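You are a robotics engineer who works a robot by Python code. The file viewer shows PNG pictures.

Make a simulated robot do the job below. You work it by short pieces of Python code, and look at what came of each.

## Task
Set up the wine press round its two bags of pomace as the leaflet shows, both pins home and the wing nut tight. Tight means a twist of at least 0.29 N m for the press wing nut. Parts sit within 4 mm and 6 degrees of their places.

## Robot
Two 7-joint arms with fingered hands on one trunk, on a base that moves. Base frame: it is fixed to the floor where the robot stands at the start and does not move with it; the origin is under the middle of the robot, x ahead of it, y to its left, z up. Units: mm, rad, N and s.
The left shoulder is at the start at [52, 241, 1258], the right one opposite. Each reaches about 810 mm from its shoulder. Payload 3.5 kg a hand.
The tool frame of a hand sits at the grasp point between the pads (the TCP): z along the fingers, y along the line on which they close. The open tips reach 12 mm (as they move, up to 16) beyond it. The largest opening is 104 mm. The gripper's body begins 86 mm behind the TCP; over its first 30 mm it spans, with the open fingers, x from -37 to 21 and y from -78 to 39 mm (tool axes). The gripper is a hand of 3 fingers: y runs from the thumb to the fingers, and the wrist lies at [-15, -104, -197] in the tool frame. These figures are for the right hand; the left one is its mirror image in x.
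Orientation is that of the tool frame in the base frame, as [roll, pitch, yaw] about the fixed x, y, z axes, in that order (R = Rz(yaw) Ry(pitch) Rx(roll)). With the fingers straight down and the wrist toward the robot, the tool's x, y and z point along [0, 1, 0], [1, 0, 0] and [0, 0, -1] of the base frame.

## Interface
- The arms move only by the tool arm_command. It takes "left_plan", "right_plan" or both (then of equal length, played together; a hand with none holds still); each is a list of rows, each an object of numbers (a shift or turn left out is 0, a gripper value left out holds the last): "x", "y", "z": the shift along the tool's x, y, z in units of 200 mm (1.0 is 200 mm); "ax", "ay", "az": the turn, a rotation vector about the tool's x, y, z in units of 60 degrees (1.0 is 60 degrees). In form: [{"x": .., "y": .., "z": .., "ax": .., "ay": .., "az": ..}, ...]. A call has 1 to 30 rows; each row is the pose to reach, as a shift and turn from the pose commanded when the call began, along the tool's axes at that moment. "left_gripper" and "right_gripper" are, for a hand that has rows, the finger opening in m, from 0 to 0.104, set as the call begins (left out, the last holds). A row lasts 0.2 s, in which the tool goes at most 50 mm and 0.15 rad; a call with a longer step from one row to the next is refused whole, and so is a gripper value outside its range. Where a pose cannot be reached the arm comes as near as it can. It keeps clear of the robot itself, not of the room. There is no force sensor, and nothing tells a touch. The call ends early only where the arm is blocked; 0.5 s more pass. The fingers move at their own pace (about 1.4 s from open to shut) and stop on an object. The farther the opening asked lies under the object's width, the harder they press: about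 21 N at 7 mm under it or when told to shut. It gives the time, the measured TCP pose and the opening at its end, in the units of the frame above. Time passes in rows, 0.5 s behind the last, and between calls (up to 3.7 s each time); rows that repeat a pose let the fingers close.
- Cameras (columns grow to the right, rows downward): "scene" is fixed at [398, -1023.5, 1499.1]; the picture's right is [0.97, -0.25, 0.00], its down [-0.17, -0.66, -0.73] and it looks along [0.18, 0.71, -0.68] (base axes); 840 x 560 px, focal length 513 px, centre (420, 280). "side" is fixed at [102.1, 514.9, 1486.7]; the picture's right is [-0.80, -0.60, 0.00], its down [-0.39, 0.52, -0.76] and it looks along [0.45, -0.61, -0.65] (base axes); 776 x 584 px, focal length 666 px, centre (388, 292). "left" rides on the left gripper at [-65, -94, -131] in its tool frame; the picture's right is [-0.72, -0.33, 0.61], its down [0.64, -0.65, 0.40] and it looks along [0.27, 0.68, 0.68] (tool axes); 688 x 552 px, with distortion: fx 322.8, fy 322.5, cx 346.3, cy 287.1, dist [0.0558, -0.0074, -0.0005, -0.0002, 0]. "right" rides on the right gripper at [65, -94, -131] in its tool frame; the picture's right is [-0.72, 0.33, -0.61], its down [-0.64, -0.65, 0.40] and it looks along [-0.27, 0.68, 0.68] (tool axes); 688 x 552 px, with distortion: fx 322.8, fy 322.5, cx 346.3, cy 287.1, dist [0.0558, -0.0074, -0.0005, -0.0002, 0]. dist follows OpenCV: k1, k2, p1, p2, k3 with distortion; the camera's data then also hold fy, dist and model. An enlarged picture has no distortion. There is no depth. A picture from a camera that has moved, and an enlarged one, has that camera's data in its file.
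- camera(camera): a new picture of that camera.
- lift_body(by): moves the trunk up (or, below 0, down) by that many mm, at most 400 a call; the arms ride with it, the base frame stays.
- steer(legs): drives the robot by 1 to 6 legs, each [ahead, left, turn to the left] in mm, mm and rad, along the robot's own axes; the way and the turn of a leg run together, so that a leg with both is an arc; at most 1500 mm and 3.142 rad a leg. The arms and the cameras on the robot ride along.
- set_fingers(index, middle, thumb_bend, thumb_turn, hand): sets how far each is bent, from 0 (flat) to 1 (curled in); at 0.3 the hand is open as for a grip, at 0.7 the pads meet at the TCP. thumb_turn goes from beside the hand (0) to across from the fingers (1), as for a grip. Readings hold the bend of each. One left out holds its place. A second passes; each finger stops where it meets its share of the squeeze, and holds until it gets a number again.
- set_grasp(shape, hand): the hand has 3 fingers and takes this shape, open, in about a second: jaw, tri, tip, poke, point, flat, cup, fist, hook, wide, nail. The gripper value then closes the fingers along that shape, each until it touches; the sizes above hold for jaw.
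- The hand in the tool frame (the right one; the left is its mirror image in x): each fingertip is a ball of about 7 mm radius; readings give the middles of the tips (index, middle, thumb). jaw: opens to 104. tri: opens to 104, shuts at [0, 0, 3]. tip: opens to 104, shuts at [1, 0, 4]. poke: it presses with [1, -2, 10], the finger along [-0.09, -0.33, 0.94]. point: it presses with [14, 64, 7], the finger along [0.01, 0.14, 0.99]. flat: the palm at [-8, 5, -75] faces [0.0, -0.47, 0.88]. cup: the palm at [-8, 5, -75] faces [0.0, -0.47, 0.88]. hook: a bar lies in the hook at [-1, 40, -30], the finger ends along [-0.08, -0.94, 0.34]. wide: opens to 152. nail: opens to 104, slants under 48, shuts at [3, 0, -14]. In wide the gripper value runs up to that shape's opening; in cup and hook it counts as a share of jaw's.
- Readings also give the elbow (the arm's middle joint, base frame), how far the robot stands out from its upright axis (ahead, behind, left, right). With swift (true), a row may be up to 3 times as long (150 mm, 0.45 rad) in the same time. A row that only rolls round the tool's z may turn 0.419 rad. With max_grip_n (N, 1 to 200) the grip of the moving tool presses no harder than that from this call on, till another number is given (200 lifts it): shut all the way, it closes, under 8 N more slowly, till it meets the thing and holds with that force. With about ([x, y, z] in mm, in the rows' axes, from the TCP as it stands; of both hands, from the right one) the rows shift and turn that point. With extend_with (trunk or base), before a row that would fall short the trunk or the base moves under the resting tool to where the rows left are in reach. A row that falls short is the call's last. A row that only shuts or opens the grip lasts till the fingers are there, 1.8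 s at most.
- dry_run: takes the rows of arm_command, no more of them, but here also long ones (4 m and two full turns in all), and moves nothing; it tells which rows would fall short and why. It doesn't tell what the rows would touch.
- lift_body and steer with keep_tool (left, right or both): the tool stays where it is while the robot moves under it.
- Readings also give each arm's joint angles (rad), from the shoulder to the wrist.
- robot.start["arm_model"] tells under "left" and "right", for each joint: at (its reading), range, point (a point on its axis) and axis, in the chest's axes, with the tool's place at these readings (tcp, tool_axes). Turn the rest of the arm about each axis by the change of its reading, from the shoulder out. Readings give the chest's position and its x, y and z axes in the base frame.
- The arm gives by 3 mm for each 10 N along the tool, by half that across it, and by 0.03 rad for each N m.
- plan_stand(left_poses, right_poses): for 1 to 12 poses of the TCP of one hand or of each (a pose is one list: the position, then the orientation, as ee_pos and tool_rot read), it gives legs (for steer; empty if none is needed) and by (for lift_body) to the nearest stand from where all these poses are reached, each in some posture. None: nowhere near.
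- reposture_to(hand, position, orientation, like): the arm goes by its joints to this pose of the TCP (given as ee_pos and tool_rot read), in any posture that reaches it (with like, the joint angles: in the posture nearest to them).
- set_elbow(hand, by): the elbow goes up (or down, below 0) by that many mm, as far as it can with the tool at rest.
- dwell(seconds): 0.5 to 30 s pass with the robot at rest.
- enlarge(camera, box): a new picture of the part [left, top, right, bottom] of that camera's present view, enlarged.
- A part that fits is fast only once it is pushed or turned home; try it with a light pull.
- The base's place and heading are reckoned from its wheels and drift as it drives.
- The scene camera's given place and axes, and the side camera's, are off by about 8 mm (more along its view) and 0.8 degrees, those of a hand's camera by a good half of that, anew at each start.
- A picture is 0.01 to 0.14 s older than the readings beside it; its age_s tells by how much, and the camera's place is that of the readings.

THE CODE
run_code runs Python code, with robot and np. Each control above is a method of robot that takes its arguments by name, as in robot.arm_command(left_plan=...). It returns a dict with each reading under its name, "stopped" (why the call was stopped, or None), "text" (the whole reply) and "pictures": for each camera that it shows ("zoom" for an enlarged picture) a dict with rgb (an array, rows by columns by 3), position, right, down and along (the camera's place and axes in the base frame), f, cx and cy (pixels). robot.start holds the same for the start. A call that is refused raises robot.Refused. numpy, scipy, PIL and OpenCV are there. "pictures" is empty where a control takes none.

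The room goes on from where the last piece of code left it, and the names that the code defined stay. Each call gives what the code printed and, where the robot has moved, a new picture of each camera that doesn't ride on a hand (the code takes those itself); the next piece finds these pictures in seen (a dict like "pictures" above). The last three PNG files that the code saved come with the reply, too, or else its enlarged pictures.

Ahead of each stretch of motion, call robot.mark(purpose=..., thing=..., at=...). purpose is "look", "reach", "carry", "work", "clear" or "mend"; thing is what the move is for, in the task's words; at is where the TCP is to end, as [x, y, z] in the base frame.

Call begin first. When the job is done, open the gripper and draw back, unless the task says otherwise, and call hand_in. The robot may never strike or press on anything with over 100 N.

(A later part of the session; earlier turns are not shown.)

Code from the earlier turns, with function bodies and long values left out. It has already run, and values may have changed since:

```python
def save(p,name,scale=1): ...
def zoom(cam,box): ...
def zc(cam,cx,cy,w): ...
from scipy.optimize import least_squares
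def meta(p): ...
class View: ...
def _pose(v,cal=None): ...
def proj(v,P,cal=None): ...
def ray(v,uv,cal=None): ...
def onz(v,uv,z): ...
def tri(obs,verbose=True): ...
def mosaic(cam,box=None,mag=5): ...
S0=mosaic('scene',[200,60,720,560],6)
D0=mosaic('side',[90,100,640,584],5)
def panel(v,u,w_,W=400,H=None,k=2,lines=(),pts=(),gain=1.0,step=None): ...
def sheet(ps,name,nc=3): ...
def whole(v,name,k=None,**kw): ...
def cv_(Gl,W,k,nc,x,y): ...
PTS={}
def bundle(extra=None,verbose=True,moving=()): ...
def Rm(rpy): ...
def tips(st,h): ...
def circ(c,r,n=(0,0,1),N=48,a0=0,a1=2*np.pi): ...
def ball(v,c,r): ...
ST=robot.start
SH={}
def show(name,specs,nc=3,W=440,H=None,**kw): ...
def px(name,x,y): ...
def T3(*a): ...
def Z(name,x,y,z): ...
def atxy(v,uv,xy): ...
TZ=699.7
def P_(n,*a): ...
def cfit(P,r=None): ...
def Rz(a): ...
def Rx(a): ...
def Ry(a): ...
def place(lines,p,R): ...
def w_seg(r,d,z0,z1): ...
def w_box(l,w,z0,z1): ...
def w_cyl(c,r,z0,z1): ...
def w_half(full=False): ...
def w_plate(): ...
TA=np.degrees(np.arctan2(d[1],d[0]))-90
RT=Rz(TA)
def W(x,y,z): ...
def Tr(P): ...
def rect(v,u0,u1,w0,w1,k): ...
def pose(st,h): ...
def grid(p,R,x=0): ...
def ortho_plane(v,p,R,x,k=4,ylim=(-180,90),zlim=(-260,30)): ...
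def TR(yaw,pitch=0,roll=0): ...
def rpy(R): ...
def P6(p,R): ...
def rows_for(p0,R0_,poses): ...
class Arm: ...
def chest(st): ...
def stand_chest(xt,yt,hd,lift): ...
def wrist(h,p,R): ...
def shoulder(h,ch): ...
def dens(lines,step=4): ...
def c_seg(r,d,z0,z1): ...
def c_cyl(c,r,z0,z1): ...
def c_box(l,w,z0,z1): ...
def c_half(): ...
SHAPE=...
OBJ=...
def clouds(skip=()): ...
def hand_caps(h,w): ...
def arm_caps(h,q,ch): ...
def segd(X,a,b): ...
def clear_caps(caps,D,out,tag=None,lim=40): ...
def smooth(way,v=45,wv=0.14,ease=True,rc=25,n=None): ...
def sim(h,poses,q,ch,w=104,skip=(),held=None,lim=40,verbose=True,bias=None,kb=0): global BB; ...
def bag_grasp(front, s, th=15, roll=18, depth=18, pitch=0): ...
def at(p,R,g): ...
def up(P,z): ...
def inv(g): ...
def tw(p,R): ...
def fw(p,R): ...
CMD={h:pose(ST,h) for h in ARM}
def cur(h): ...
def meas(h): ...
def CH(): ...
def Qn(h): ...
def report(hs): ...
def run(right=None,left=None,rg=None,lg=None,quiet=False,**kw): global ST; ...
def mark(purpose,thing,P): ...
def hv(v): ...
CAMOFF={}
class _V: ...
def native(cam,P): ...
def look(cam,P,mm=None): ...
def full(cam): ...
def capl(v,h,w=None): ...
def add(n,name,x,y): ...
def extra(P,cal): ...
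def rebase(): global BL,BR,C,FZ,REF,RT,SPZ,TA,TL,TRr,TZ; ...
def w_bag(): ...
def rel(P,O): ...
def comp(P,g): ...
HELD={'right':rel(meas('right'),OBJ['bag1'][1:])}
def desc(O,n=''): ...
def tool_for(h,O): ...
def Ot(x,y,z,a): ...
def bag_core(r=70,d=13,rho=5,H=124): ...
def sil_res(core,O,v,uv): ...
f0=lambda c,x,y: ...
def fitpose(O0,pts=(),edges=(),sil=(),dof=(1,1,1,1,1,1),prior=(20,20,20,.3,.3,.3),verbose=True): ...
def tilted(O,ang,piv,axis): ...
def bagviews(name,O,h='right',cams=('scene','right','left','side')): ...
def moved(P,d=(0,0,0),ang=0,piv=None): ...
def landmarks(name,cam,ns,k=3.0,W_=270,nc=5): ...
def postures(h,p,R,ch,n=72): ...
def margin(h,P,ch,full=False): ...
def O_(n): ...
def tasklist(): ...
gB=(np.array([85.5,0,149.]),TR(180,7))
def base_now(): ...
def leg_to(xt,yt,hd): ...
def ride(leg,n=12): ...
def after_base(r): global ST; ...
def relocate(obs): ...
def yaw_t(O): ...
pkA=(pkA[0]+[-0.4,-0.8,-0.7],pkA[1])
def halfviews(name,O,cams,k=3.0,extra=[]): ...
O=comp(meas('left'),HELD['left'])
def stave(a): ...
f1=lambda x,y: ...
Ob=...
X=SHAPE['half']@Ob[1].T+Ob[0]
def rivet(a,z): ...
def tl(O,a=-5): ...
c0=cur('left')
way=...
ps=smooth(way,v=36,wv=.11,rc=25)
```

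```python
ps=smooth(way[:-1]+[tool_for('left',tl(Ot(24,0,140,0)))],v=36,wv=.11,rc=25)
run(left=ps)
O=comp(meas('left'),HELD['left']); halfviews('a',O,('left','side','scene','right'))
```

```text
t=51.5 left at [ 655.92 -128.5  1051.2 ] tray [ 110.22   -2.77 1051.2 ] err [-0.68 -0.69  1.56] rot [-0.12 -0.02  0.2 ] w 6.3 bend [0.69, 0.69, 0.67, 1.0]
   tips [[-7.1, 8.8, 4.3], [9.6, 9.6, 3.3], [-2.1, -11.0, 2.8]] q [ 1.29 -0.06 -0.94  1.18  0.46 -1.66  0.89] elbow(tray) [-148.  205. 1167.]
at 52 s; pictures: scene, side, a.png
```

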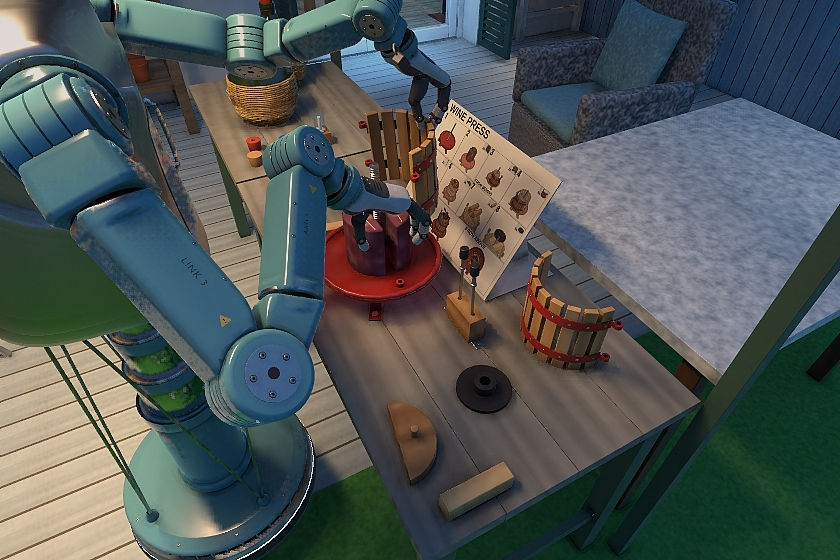

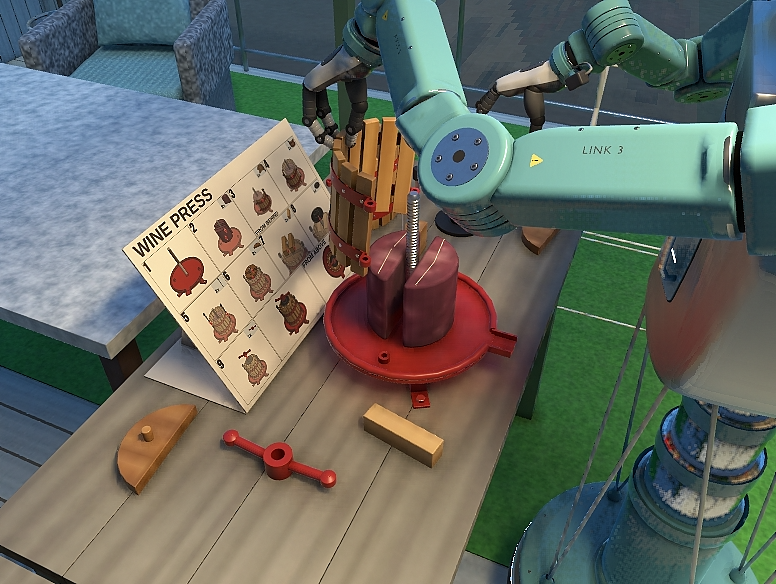

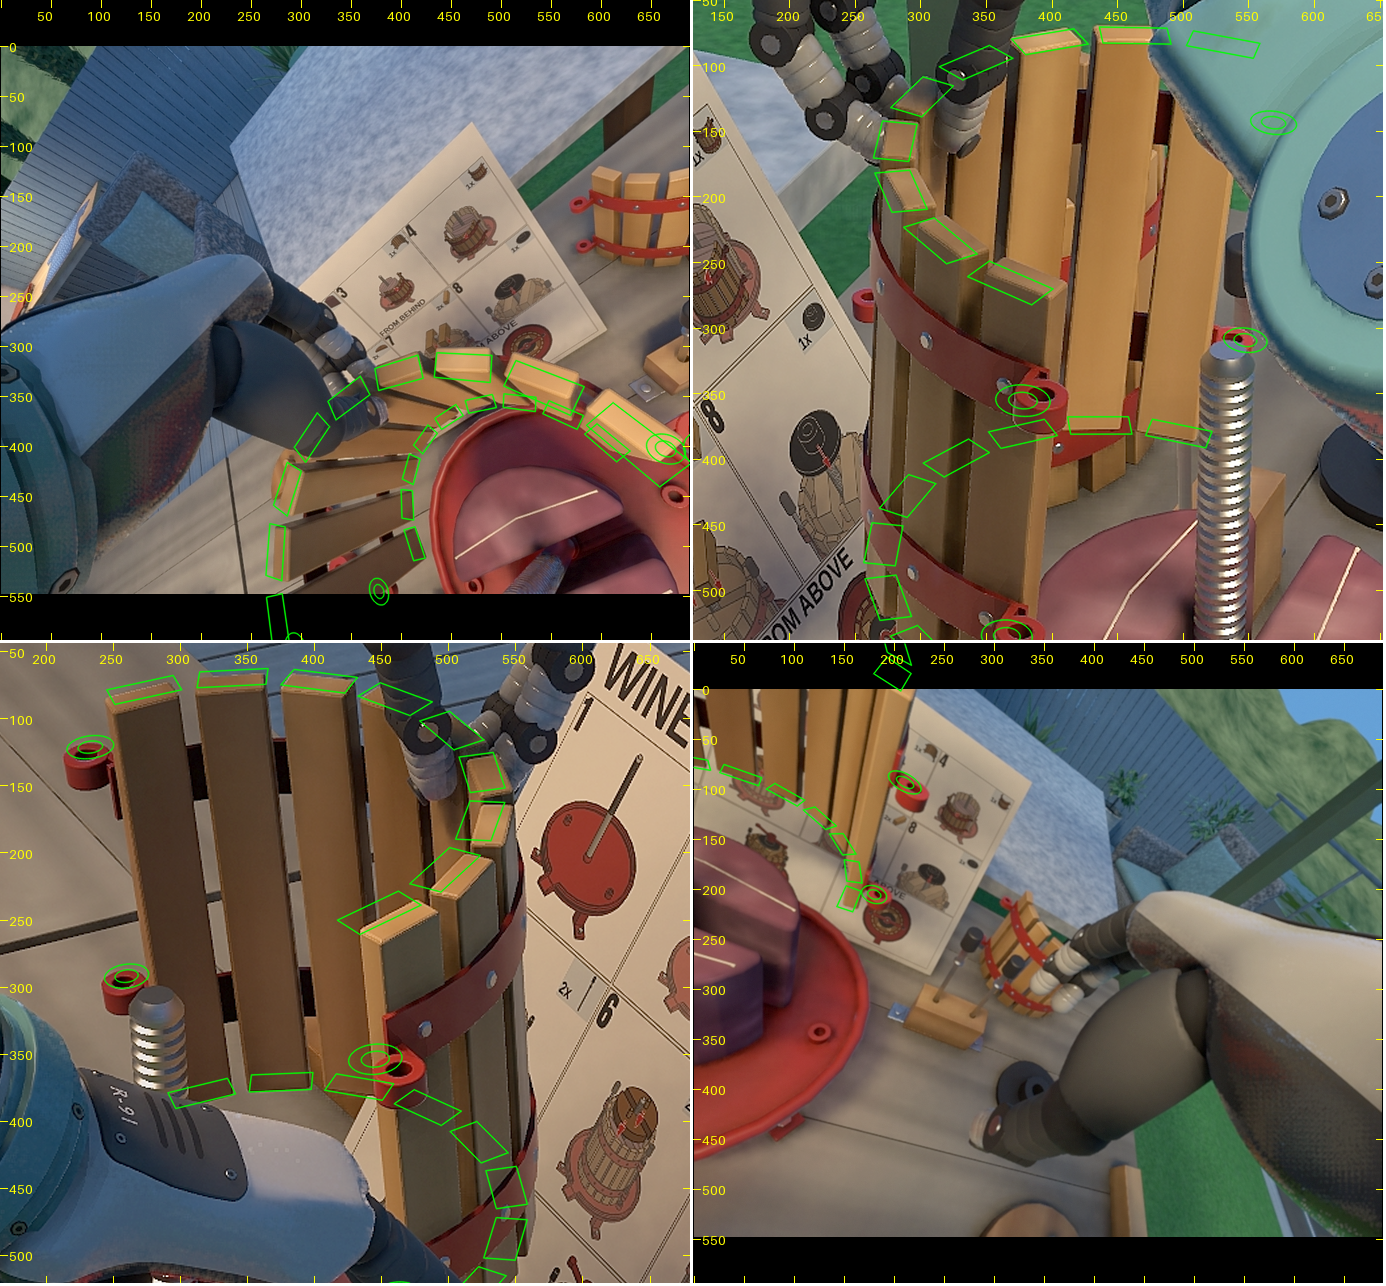

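```python
LUG=[np.array([0,104,135.]),np.array([0,104,45.]),np.array([0,-104,125.]),np.array([0,-104,35.])]
def ptviews(name,items,k=7,W_=270,nc=5,lines=[]):
    """items: (cam, 3D point)"""
    sp=[]
    for cam,P in items:
        v=look(cam,P); sp.append((v,P,k,{'pts':[P]}))
    show(name,sp,nc=nc,W=W_,gain=1.35,lines=lines)
def LW(O): return [O[0]+O[1]@l for l in LUG]
l=LW(O)
ptviews('a',[('scene',l[0]),('scene',l[1]),('scene',l[2]),('side',l[0]),('side',l[1]),('side',l[3]),('right',l[2]),('right',l[3])],nc=4,W_=320)
```

```text
at 52 s; pictures: a.png
```

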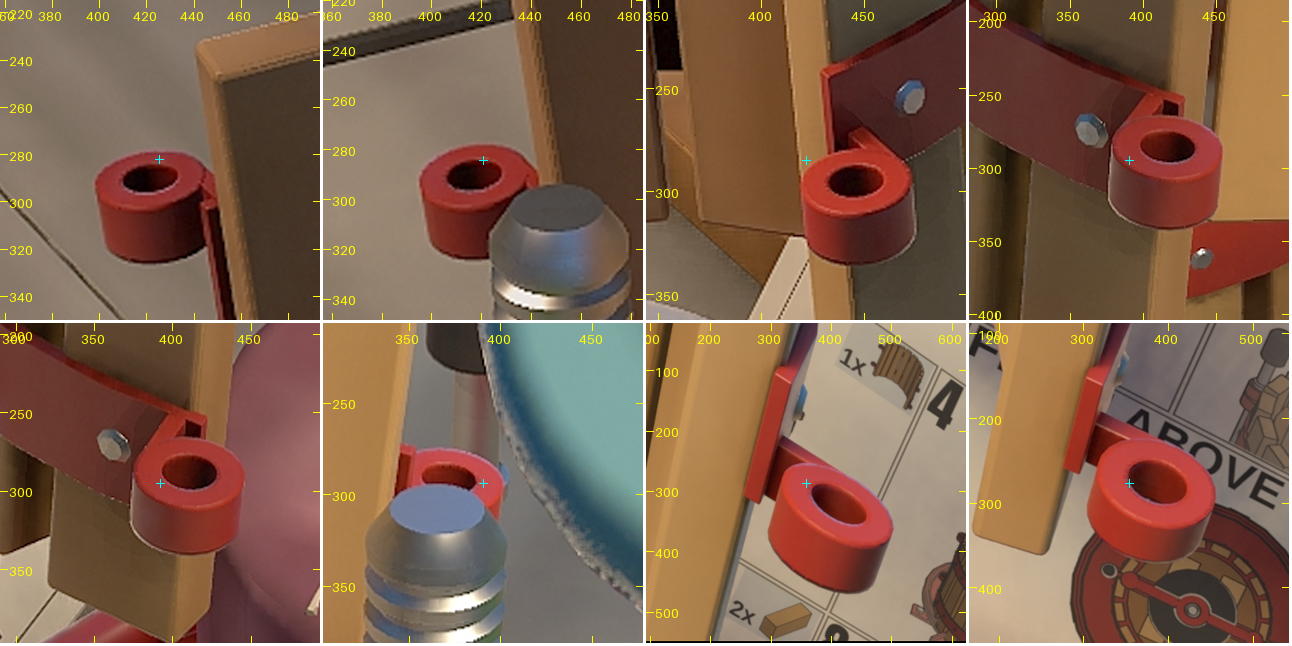

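```python
Ob=fitpose(O,pts=[(LUG[0],*px('a',150,179)),(LUG[1],*px('a',474,174)),(LUG[2],*px('a',855,181)),(LUG[0],*px('a',1167,146)),(LUG[1],*px('a',189,472)),(LUG[3],*px('a',449,479)),(LUG[2],*px('a',838,503)),(LUG[3],*px('a',1158,483))])
HELD['left']=rel(meas('left'),Ob)
print('tips in half frame',[(Ob[1].T@(tw(t,np.eye(3))[0]-Ob[0])).round(1) for t in tips(ST,'left')])
tA=np.degrees(RT.T@Ob[1][:,2])[0]
endp=np.array([2.6,0,0])
def tlA(O,a): return tilted(O,a,endp,O[1][:,1])
way=[cur('left'),tool_for('left',up(tlA(Ot(27,0,0,0),tA),100)),tool_for('left',up(tlA(Ot(14,0,0,0),tA),12))]
ps=smooth(way,v=25,wv=.03,rc=20)
q,o=sim('left',ps,Qn('left'),CH(),w=8,held=('halfA',*HELD['left']))
```

```text
fit res [-0.1 -0.3 -0.3 -0.1 -0.3 -0.  -0.3  0.3 -0.2  0.4  0.1  0.2  0.7  0.3  0.4 -0.3] sd [0.14 0.16 0.14] [0.07 0.16 0.08]
 tray pos [ 37.92  -3.28 893.92] above floor 133.5 yaw 2.61 up axis (deg, tray x,y) [-5.33 -0.91]
tips in half frame [array([ 94.5,  -8.1, 143.9]), array([ 95.5,   8.6, 144.9]), array([ 75.3,  -3.2, 149.1])]
left rows 7 ikerr 0.0 q_end [ 1.05  0.02 -1.04  1.25  0.36 -1.46  0.94] margin [1.71 0.36 1.53 1.18 2.41 0.37 2.06] elbow_end(tray) [-176.  227. 1097.] maxdq 0.05
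    [(10.7, 'halfA-bag2', 6), (13.6, 'halfA-sock', 6), (23.4, 'halfA-bag1', 6), (25.0, 'halfA-tray', 6), (34.9, 'tip-bag2', 6)]
at 52 s; pictures: none, as the robot has not moved
```

```python
run(left=ps)
O=comp(meas('left'),HELD['left']); desc(O); l=LW(O)
ptviews('a',[('scene',l[0]),('scene',l[2]),('scene',l[3]),('side',l[0]),('side',l[1]),('side',l[2]),('right',l[2]),('right',l[3])],nc=4,W_=320)
```

```text
t=53.3 left at [ 630.31 -132.54  929.4 ] tray [ 84.35  -0.99 929.4 ] err [-1.98 -0.39 -0.05] rot [0.1  0.21 0.09] w 5.6 bend [0.69, 0.69, 0.68, 1.0]
   tips [[-5.9, 8.8, 3.1], [11.4, 8.5, 3.7], [-0.9, -11.5, 3.4]] q [ 1.09  0.04 -1.09  1.25  0.41 -1.45  0.98] elbow(tray) [-170.  233. 1104.]
 tray pos [ 11.49   0.33 772.39] above floor 11.9 yaw 0.08 up axis (deg, tray x,y) [-5.14 -0.15]
at 53 s; pictures: scene, side, a.png
```

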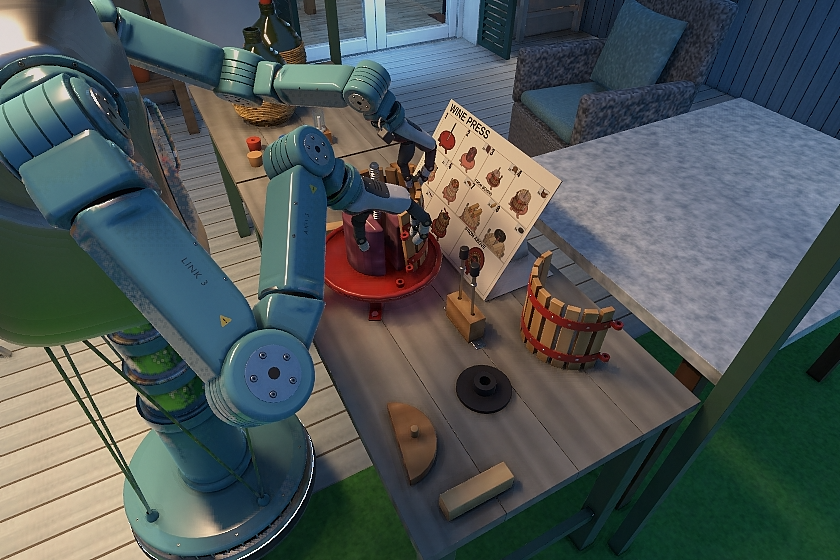

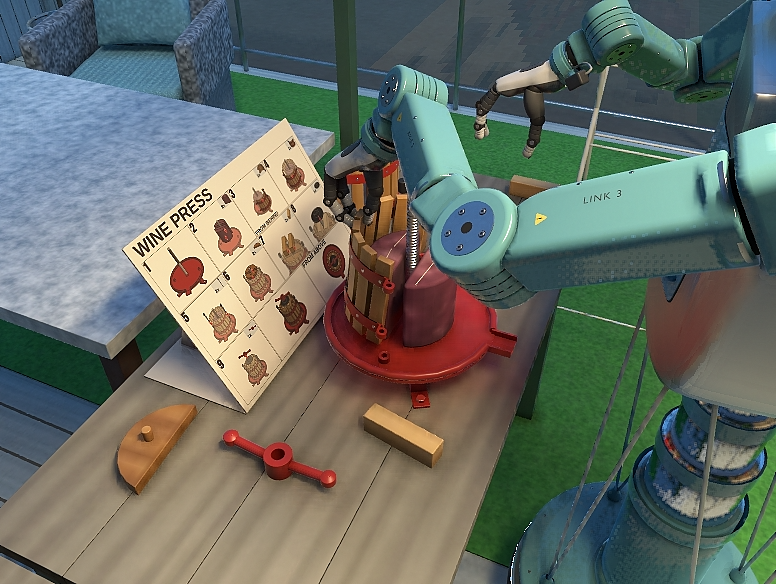

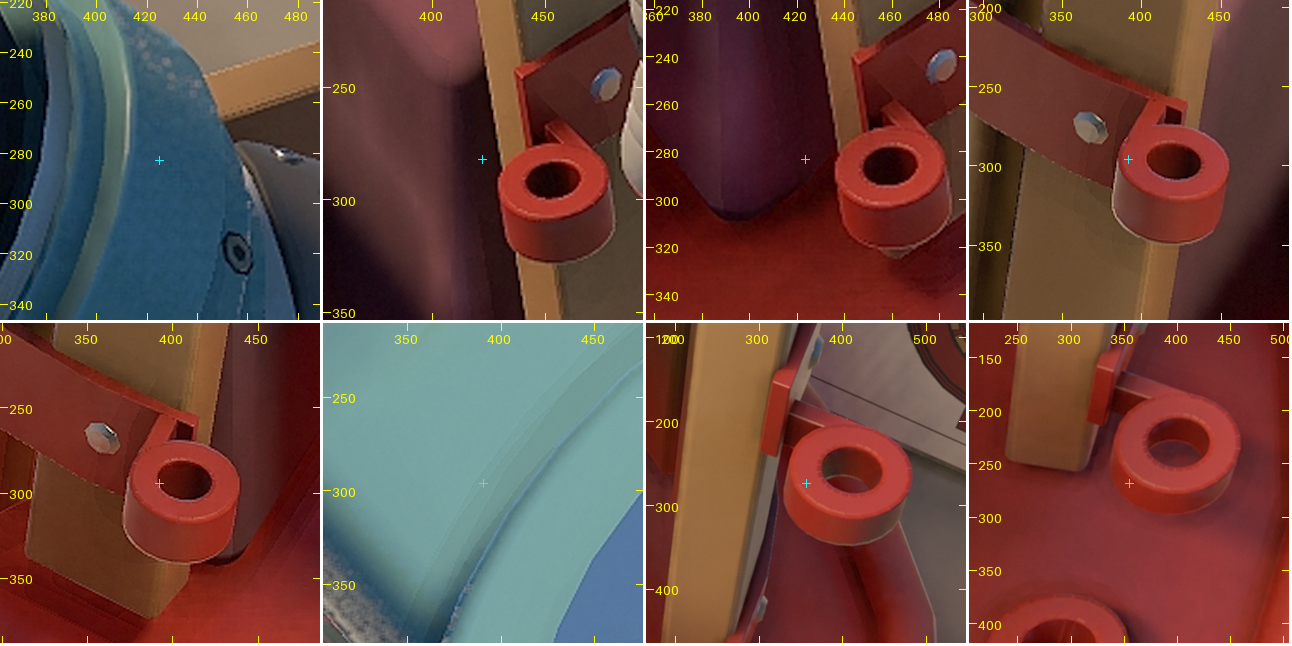

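```python
Ob=fitpose(O,pts=[(LUG[2],*px('a',552,182)),(LUG[3],*px('a',890,165)),(LUG[0],*px('a',1173,162)),(LUG[1],*px('a',185,481)),(LUG[2],*px('a',851,468)),(LUG[3],*px('a',1178,442))])
HELD['left']=rel(meas('left'),Ob)
print('tips in half frame',[(Ob[1].T@(tw(t,np.eye(3))[0]-Ob[0])).round(1) for t in tips(ST,'left')])
tA=np.degrees(Ob[1][2,0])*-1; print(tA)
err=meas('left')[0]-cur('left')[0]
def tf(h,O,k=.5): P=tool_for(h,O); return (P[0]-k*err,P[1])
seq=[tf('left',up(tlA(Ot(10,0,0,0),tA),4))]+[tf('left',up(tlA(Ot(9,0,0,0),tA*a),-0.3)) for a in (1,.65,.3,0)]
ps=smooth([cur('left'),seq[0]],v=8,wv=.04,ease=False)+seq[1:]
q,o=sim('left',ps,Qn('left'),CH(),w=8,held=('halfA',*HELD['left']))
```

```text
fit res [-0.1 -0.1 -0.9  0.   0.1 -0.  -0.2  0.6  1.   0.3  0.1 -0.4] sd [0.18 0.19 0.24] [0.12 0.18 0.1 ]
 tray pos [ 17.07  -1.07 769.46] above floor 9.0 yaw 3.83 up axis (deg, tray x,y) [-6.71 -1.31]
tips in half frame [array([ 93.2,  -8.6, 146.1]), array([ 93.8,   8.7, 145.4]), array([ 73.6,  -2.3, 150. ])]
-6.78242610760863
left rows 6 ikerr 0.0 q_end [ 1.13 -0.02 -1.06  1.02  0.55 -1.36  0.8 ] margin [1.84 0.38 1.46 0.99 2.31 0.58 2.05] elbow_end(tray) [-165.  214. 1116.] maxdq 0.10
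    [(5.9, 'halfA-bag2', 2), (9.1, 'halfA-sock', 2), (16.8, 'halfA-bag1', 2), (20.7, 'halfA-tray', 2), (21.0, 'tip-bag2', 5), (32.3, 'thb-spindle', 2), (32.6, 'palm-spindle', 2)]
at 53 s; pictures: none, as the robot has not moved
```

```python
run(left=ps)
O=comp(meas('left'),HELD['left']); desc(O); l=LW(O)
ptviews('a',[('scene',l[2]),('scene',l[3]),('side',l[0]),('side',l[1]),('right',l[2]),('right',l[3]),('side',PTS['sockL']),('right',PTS['sockR'])],nc=4,W_=320)
```

```text
t=54.9 left at [ 642.21 -131.07  909.8 ] tray [ 96.28  -2.21 909.8 ] err [ 0.66  0.11 -1.29] rot [0.28 0.13 0.2 ] w 5.6 bend [0.69, 0.69, 0.68, 1.0]
   tips [[-5.9, 8.8, 3.1], [11.4, 8.5, 3.7], [-0.9, -11.5, 3.4]] q [ 1.13 -0.03 -1.05  1.01  0.54 -1.36  0.8 ] elbow(tray) [-166.  211. 1116.]
 tray pos [ 10.5    0.44 759.  ] above floor -1.5 yaw 0.20 up axis (deg, tray x,y) [ 0.07 -0.31]
at 55 s; pictures: scene, side, a.png
```

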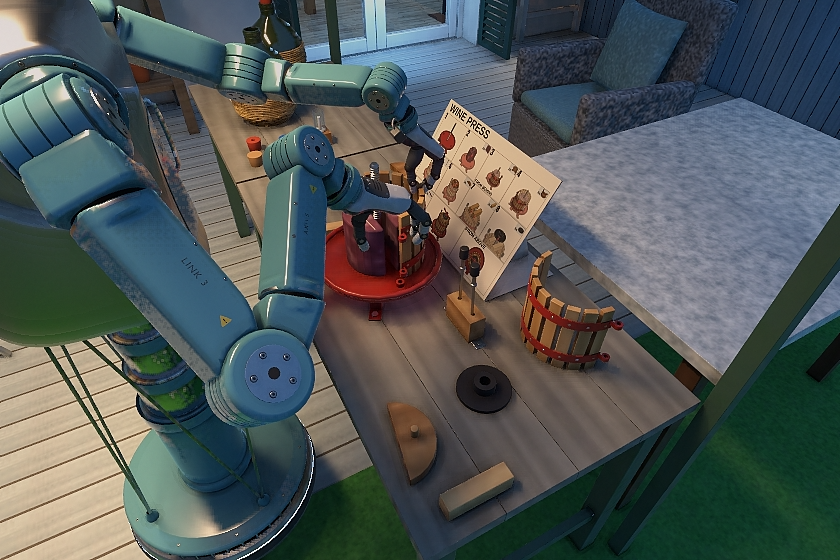

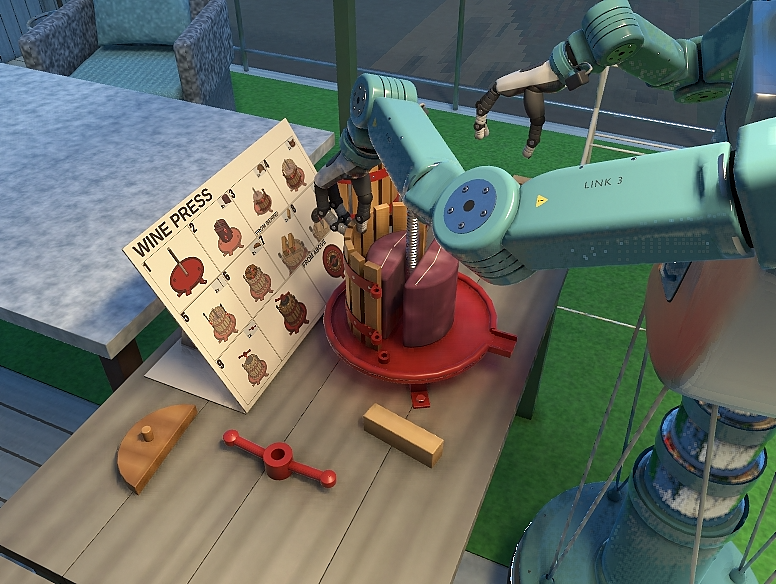

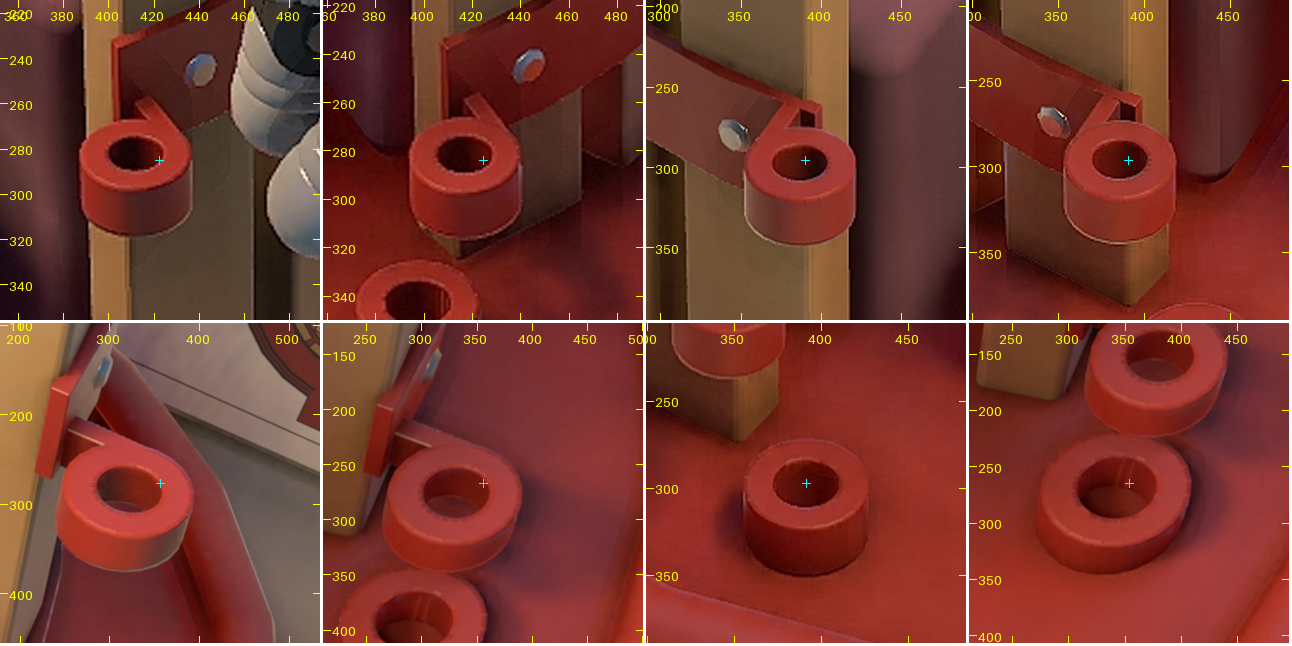

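```python
def anchor(name,refs):
    """shift all views of one camera on a sheet so that the given landmarks match"""
    ob=[((PTS[n] if isinstance(n,str) else n),*px(name,x,y)) for n,x,y in refs]
    for cam in set(v.cam for _,v,_ in ob):
        vs=[v for v,_,_ in SH[name][0] if v.cam==cam]; oo=[o for o in ob if o[1].cam==cam]
        def res(x):
            for v in vs: v.d=x
            return np.r_[np.concatenate([(proj(v,P)-uv)*np.linalg.norm(P-v.p0)/v.f/.15 for P,v,uv in oo]),x/[.6,.6,.6,.002,.002,.002]]
        so=least_squares(res,np.zeros(6),x_scale=[1,1,1,.002,.002,.002]); res(so.x); print('anchor',cam,so.x[:3],np.degrees(so.x[3:]),(so.fun[:-6]*.15).round(1))
anchor('a',[('sockR',1116,487),('sockL',806,482)])
Ob=fitpose(O,pts=[(LUG[2],*px('a',135,154)),(LUG[3],*px('a',464,154)),(LUG[0],*px('a',800,162)),(LUG[1],*px('a',1120,160)),(LUG[2],*px('a',129,487)),(LUG[3],*px('a',456,491))])
print([Tr(x) for x in LW(Ob)])
HELD['left']=rel(meas('left'),Ob)
e=Tr(Ob[0]+Ob[1]@[0,0,80])
tg=moved(cur('left'),(-e[0],-e[1],0.5),-yaw_t(Ob),Ob[0])
print(Tr(tg[0]))
```

```text
anchor right [ 0.49 -0.32  0.13] [-0.06 -0.12 -0.05] [ 0. -0.]
anchor side [ 0.    0.01 -0.  ] [0. 0. 0.] [-0.  0.]
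fit res [ 0.2 -0.3  0.1 -0.2  0.   0.1 -0.   0.   0.1  0.4 -0.1  0.1] sd [0.15 0.17 0.23] [0.12 0.16 0.09]
 tray pos [ 10.14   1.38 759.91] above floor -0.5 yaw -0.70 up axis (deg, tray x,y) [-0.38 -0.05]
[array([ 10.52, 105.26, 895.  ]), array([ 11.11, 105.33, 805.  ]), array([   8.05, -102.72,  884.82]), array([   8.65, -102.64,  794.82])]
[ 86.03  -2.45 911.59]
at 55 s; pictures: none, as the robot has not moved
```

```python
run(left=smooth([cur('left'),tg],v=4))
O=Ot(0,0,0,0); l=LW(O)
def lugsheet(l):
    ptviews('a',[('scene',l[2]),('scene',l[3]),('side',l[0]),('side',l[1]),('right',l[2]),('right',l[3]),('side',PTS['sockL']),('right',PTS['sockR'])],nc=4,W_=320)
lugsheet(l)
```

```text
t=56.2 left at [ 632.41 -132.64  911.6 ] tray [ 86.38  -1.56 911.6 ] err [0.14 0.94 0.01] rot [-0.13  0.18  0.02] w 5.8 bend [0.69, 0.69, 0.68, 1.0]
   tips [[-5.2, 8.9, 3.1], [11.4, 8.5, 3.7], [-0.1, -10.6, 3.3]] q [ 1.1  -0.01 -1.06  1.09  0.53 -1.4   0.84] elbow(tray) [-168.  218. 1110.]
at 56 s; pictures: scene, side, a.png
```

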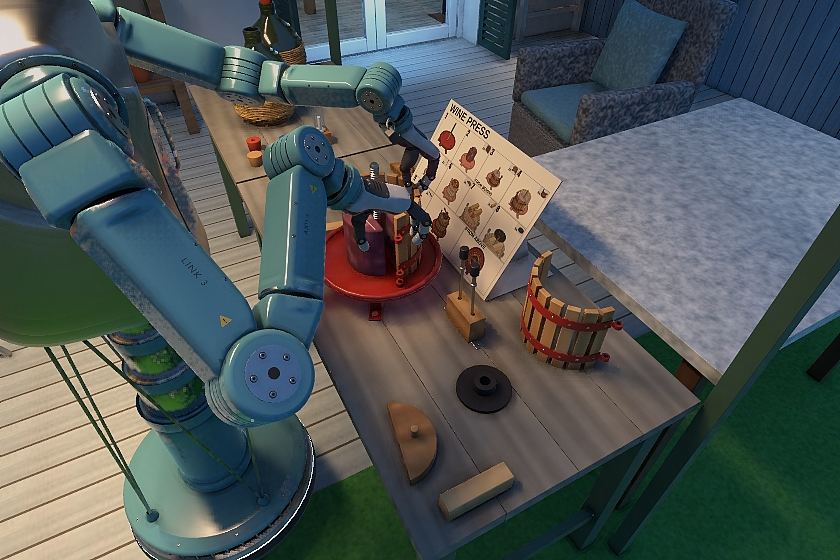

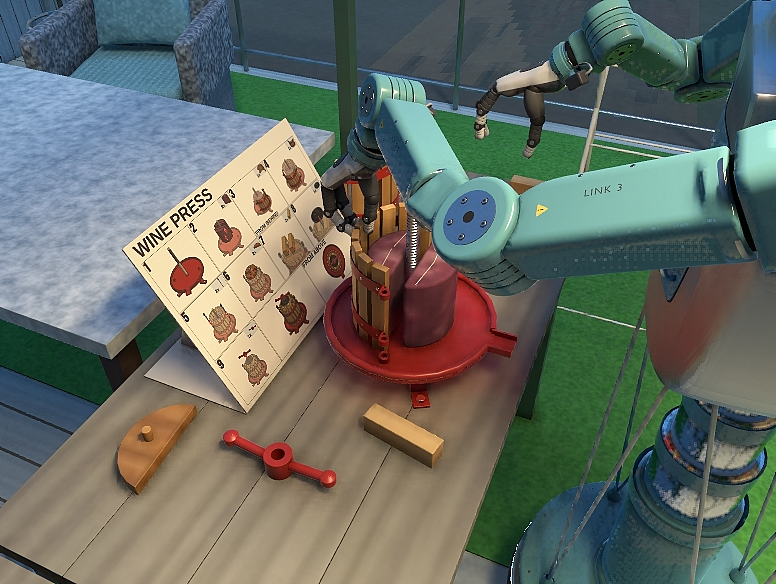

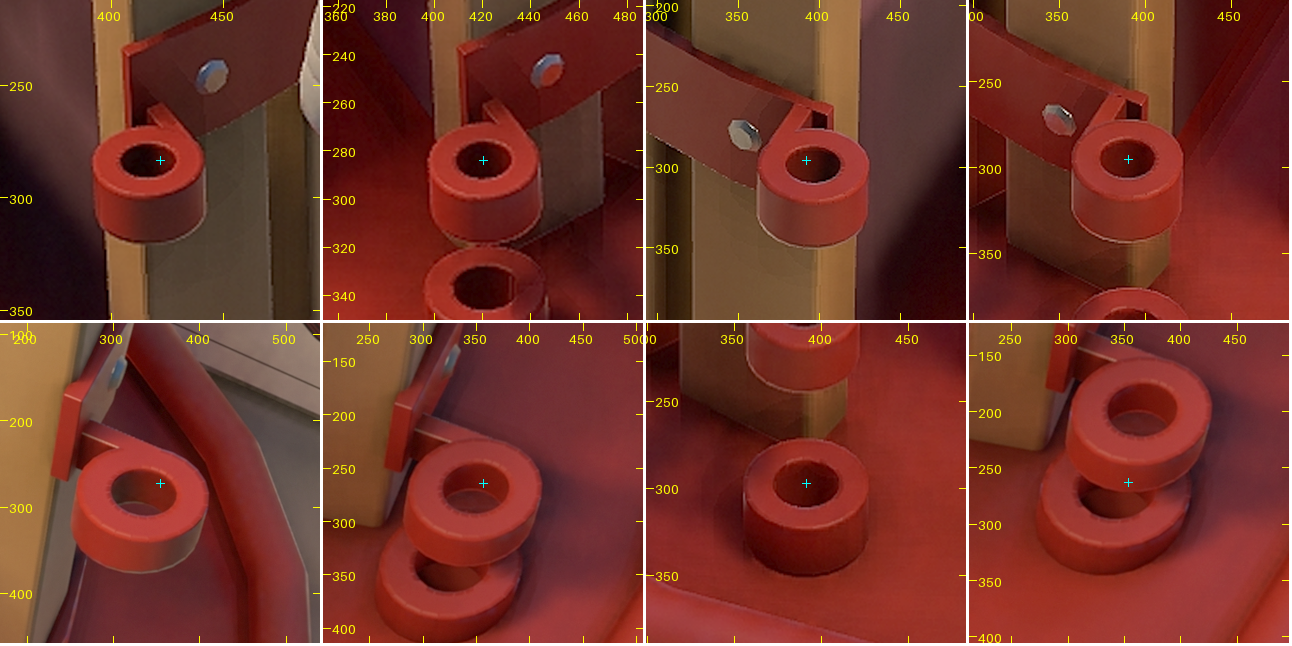

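```python
anchor('a',[('sockR',1115,487),('sockL',806,482)])
Ob=fitpose(O,pts=[(LUG[2],*px('a',147,159)),(LUG[3],*px('a',483,159)),(LUG[0],*px('a',813,164)),(LUG[1],*px('a',1127,159)),(LUG[2],*px('a',143,492)),(LUG[3],*px('a',476,488))])
c0=cur('left')
run(left=[moved(c0,(0.3,0,-0.6))]*2,lg=34)
O=Ot(0,0,0,0); lugsheet(LW(O))
```

```text
anchor right [ 0.51 -0.36  0.13] [-0.07 -0.12 -0.06] [ 0. -0.]
anchor side [ 0.    0.01 -0.  ] [0. 0. 0.] [-0.  0.]
fit res [ 0.   0.  -0.   0.  -0.   0.1  0.  -0.1  0.1  0.  -0.1 -0. ] sd [0.14 0.17 0.21] [0.11 0.15 0.09]
 tray pos [  0.9   -1.15 760.54] above floor 0.1 yaw -0.31 up axis (deg, tray x,y) [-1.08  0.47]
t=57.9 left at [ 632.3  -133.84  911.4 ] tray [ 86.01  -2.71 911.4 ] err [-0.26 -0.33  0.41] rot [-0.13  0.18  0.02] w 31.8 bend [0.57, 0.57, 0.58, 1.0]
   tips [[-6.2, 24.2, 4.2], [11.4, 24.5, 3.5], [-0.5, -24.9, 2.6]] q [ 1.1  -0.01 -1.06  1.08  0.53 -1.4   0.83] elbow(tray) [-170.  219. 1111.]
at 58 s; pictures: scene, side, a.png
```

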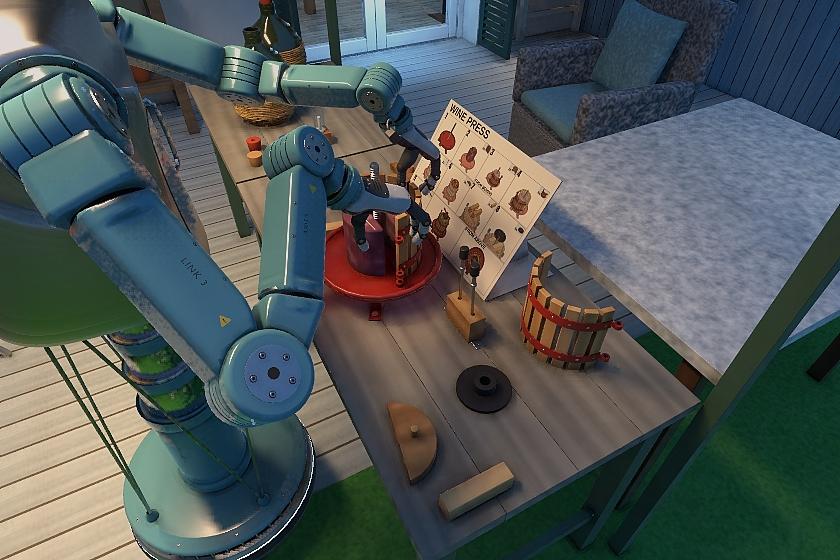

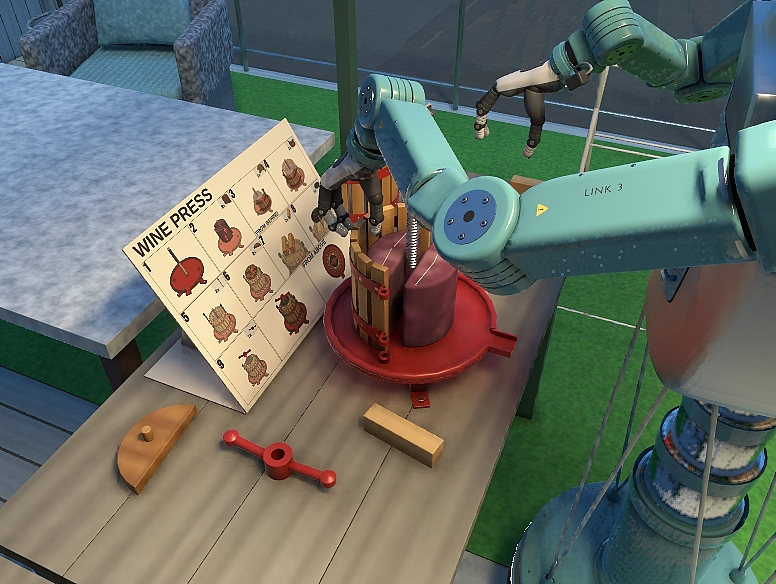

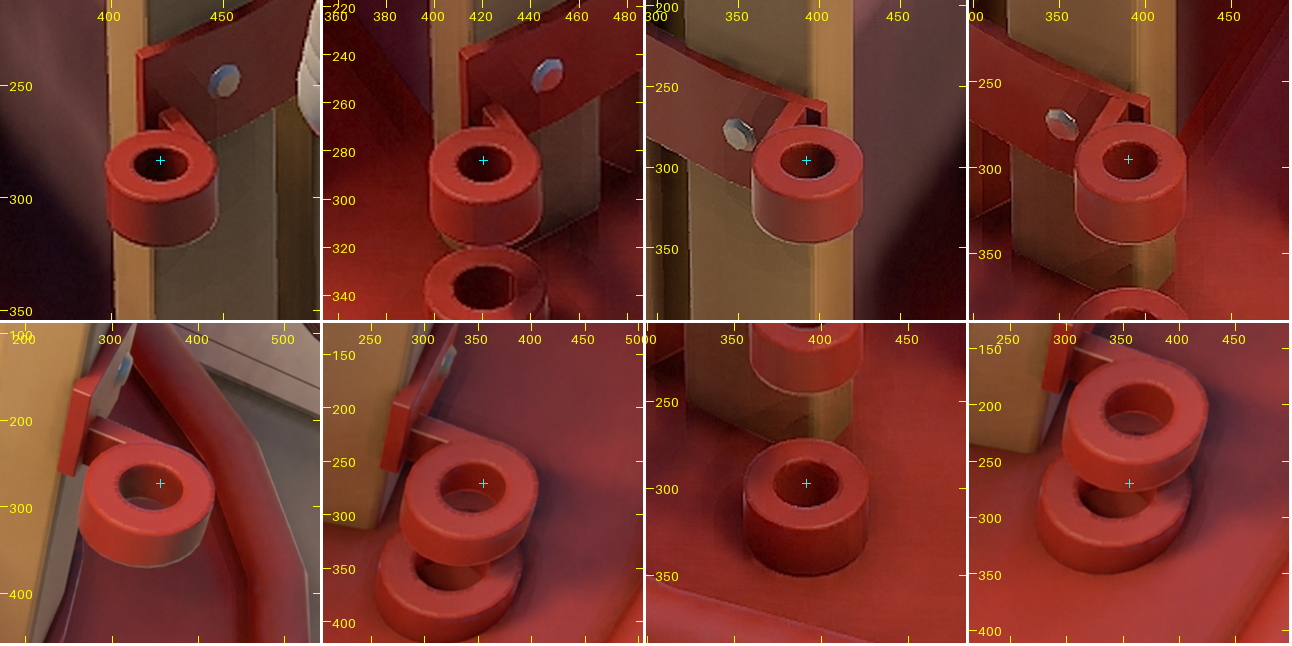

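```python
anchor('a',[('sockR',1115,487),('sockL',806,482)])
Ob=fitpose(O,pts=[(LUG[2],*px('a',160,164)),(LUG[3],*px('a',484,162)),(LUG[0],*px('a',807,161)),(LUG[1],*px('a',1130,160)),(LUG[2],*px('a',151,487)),(LUG[3],*px('a',473,487))])
OBJ['halfA'][1:]=Ob
CAMP={c:_pose(v)[0] for c,v in (('scene',S0),('side',D0))}
def allcaps(h,P,q,ch,w=60): return [(n,P[0]+P[1]@a,P[0]+P[1]@b,r) for n,a,b,r in hand_caps(h,w)]+arm_caps(h,q,ch)
def vis(cp_,X,caps):
    S_=cp_+np.linspace(0.03,1,120)[:,None]*(X-cp_); return min(segd(S_,a,b).min()-r for n,a,b,r in caps if n!='cam')
def campix(h,P,X):
    p=P[0]+P[1]@CAMOFF[h][0]; d=(P[1]@CAMOFF[h][1]).T@(X-p); return p,d[:2]/d[2]*322.8,d[2]
ch=CH(); res=[]
TG=[W(0,104,895),W(0,104,770),W(0,104,960)]
for x in (-140,-110,-80,-50):
  for y in (170,200,230,260):
    for z in (930,960,1000):
      for hd in (-40,-25,-10,5):
        for pt in (0,12,24):
            P=(W(x,y,z),TR(TA+hd,pt)); m,q=margin('left',P,ch,True)
            if m<.15: continue
            caps=allcaps('left',P,q,ch,34); vs_=min(vis(CAMP['side'],X,caps) for X in TG)
            pix=[campix('left',P,X) for X in TG]; ok=all(abs(u[0])<310 and abs(u[1])<250 for _,u,_ in pix)
            vh=min(vis(pix[0][0],X,caps[:14]) for X in TG)
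            if ok and vs_>10 and vh>8: res.append((round(m,2),round(vs_),round(vh),x,y,z,hd,pt,[u.round() for _,u,_ in pix]))
for r_ in sorted(res,key=lambda r:-min(r[0]*100,r[1])-r[4]*.2)[:12]: print(r_)
```

```text
anchor right [ 0.51 -0.36  0.13] [-0.07 -0.12 -0.06] [ 0. -0.]
anchor side [ 0.    0.01 -0.  ] [0. 0. 0.] [-0.  0.]
fit res [ 0.1 -0.2  0.1  0.1  0.1 -0.  -0.1 -0.  -0.1  0.1 -0.   0.1] sd [0.14 0.17 0.22] [0.11 0.15 0.09]
 tray pos [  0.19  -0.38 760.  ] above floor -0.4 yaw 0.03 up axis (deg, tray x,y) [-0.1   0.04]
(np.float64(0.22), 32, 29, -140, 260, 930, -40, 24, [array([ 34., -48.]), array([99., 20.]), array([ -7., -90.])])
(np.float64(0.24), 24, 24, -110, 230, 930, -40, 24, [array([ 37., -33.]), array([109.,  41.]), array([ -9., -79.])])
(np.float64(0.16), 27, 28, -140, 260, 930, -40, 0, [array([ -23., -106.]), array([ 42., -45.]), array([ -71., -152.])])
(np.float64(0.16), 29, 28, -140, 260, 930, -40, 12, [array([  6., -77.]), array([ 71., -13.]), array([ -37., -120.])])
(np.float64(0.2), 21, 24, -110, 230, 930, -40, 12, [array([ 13., -58.]), array([81.,  8.]), array([ -36., -105.])])
(np.float64(0.22), 13, 36, -110, 260, 960, -40, 24, [array([ 68., -35.]), array([133.,  35.]), array([ 28., -78.])])
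(np.float64(0.16), 47, 17, -140, 230, 930, -40, 24, [array([ 20., -28.]), array([89., 40.]), array([-23., -71.])])
(np.float64(0.17), 15, 24, -110, 230, 960, -40, 24, [array([ 56., -13.]), array([123.,  56.]), array([ 13., -57.])])
(np.float64(0.2), 21, 10, -110, 200, 930, -40, 0, [array([-24., -55.]), array([47.,  0.]), array([-80., -99.])])
(np.float64(0.2), 28, 10, -110, 200, 930, -40, 24, [array([ 22., -10.]), array([98., 63.]), array([-26., -57.])])
(np.float64(0.22), 13, 24, -110, 230, 930, -40, 0, [array([-13., -83.]), array([ 54., -23.]), array([ -65., -131.])])
(np.float64(0.17), 24, 11, -110, 200, 930, -40, 12, [array([ -1., -33.]), array([72., 30.]), array([-52., -78.])])
at 58 s; pictures: none, as the robot has not moved
```

```python
parkL=(W(-115,232,935),TR(TA-38,18))
c0=cur('left'); psL=smooth([c0,(c0[0]+RT@[-5,15,50],c0[1]),(W(20,130,1000),TR(TA-15,2)),parkL],v=42,rc=25)
qL,_=sim('left',psL,Qn('left'),CH(),w=34)
def planB(pitch,ch=None,dry=True):
    global gB,pkB,psR,wayB
    ch=ch or CH()
    Rg=TR(184,pitch); gB=(np.array([85.5,0,145.])-Rg@[-1.3,0,3.4],Rg)
    pkB=comp(O_('halfB'),gB)
    psR=smooth([cur('right'),(pkB[0]+RT@[-60,10,115],TR(TA+2,pitch)),up(pkB,30)],rc=45,v=42)
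    q,_=sim('right',psR+[pkB],Qn('right'),ch,w=44)
    HELD['right']=rel(pkB,tl(O_('halfB'),-5))
    def tB(x,y,z,a=-5): return tool_for('right',up(tlA(Ot(x,y,0,180),a),z))
    wayB=[pkB,moved(pkB,(-5,-5,90)),tB(190,-320,150),tB(-10,-200,165),tB(-42,-90,148),tB(-42,0,140),tB(-38,0,12)]
    ps=smooth(wayB,v=40,rc=25)+[tB(-24,0,0,0),tB(0,0,0,0)]
    q,_=sim('right',ps,q,ch,w=8,held=('halfB',*HELD['right']))
    print([round(margin('right',P,ch),2) for P in wayB+ps[-2:]])
    if dry: print(robot.dry_run(right_plan=rows_for(*CMD['right'],[fw(*x) for x in [psR[-3],psR[-1]]+wayB+ps[-2:]]))['text'])
planB(9)
planB(9,stand_chest(-515,0,3,0),False)
```

```text
left rows 11 ikerr 0.1 q_end [ 0.24  1.41 -0.79  2.34  0.38 -0.37  0.73] margin [1.39 0.42 1.53 0.17 2.25 0.45 2.16] elbow_end(tray) [-408.  535. 1192.] maxdq 0.28
    [(7.9, 'tip-halfA', 0), (20.7, 'idx-halfA', 0), (24.0, 'mid-halfA', 0), (32.3, 'thb-halfA', 0), (36.9, 'thb-spindle', 1), (38.4, 'tip-spindle', 1), (39.1, 'tip-bag2', 0)]
right rows 11 ikerr 0.1 q_end [ 0.81  0.58 -0.67  1.03  0.7  -0.67  0.18] margin [1.57 0.99 1.89 0.1  2.16 0.4  1.87] elbow_end(tray) [-231. -388. 1075.] maxdq 0.18
    [(16.1, 'tip-halfB', 10), (17.6, 'idx-halfB', 10), (22.0, 'thb-halfB', 10), (24.3, 'mid-halfB', 10)]
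right rows 24 ikerr 35.4 q_end [ 1.28  0.25 -1.92  2.09  0.19 -1.72  1.91] margin [1.5  0.63 0.63 0.   2.09 0.   1.06] elbow_end(tray) [-149. -283. 1136.] maxdq 0.31
    [(0.6, 'halfB-halfA', 23), (4.0, 'halfB-sock', 23), (7.5, 'halfB-tray', 21), (8.8, 'halfB-bag1', 23), (15.8, 'tip-bag1', 23), (17.5, 'halfB-spindle', 14), (19.7, 'halfB-bag2', 23), (29.7, 'halfB-pin1', 8), (30.1, 'mid-bag1', 23)]
[np.float64(0.68), np.float64(0.94), np.float64(0.69), np.float64(-0.1), np.float64(-0.07), np.float64(0.08), np.float64(0.31), np.float64(0.37), np.float64(0.42)]
right hand would fall short: row 6, 7, 8, 9 (row 6: joint 4 at its end (1 is at the shoulder); short by 34.0 mm and 0.0 rad; another posture of the arm reaches the last pose; with extend_with the robot looks for a place from which the rows are in reach)
right fingertips at the last pose, as now bent (base frame): [[501.0, -148.0, 915.0], [507.0, -164.0, 916.0], [425.0, -177.0, 896.0]]
right rows 11 ikerr 0.1 q_end [ 0.91  0.52 -0.66  0.8   0.78 -0.62  0.04] margin [1.61 0.92 1.9  0.2  2.08 0.43 1.89] elbow_end(tray) [-230. -364. 1088.] maxdq 0.21
    [(16.1, 'tip-halfB', 10), (17.6, 'idx-halfB', 10), (22.0, 'thb-halfB', 10), (24.3, 'mid-halfB', 10)]
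right rows 24 ikerr 5.3 q_end [ 1.11  0.33 -1.7   2.02  0.09 -1.67  1.69] margin [1.67 0.69 0.84 0.   2.09 0.   1.29] elbow_end(tray) [-197. -299. 1101.] maxdq 0.26
    [(0.6, 'halfB-halfA', 23), (4.0, 'halfB-sock', 23), (7.5, 'halfB-tray', 21), (8.8, 'halfB-bag1', 23), (15.8, 'tip-bag1', 23), (17.5, 'halfB-spindle', 14), (19.7, 'halfB-bag2', 23), (29.7, 'halfB-pin1', 8), (30.1, 'mid-bag1', 23)]
[np.float64(0.45), np.float64(0.77), np.float64(0.7), np.float64(0.0), np.float64(0.02), np.float64(0.12), np.float64(0.36), np.float64(0.43), np.float64(0.49)]
at 58 s; pictures: scene, side
```

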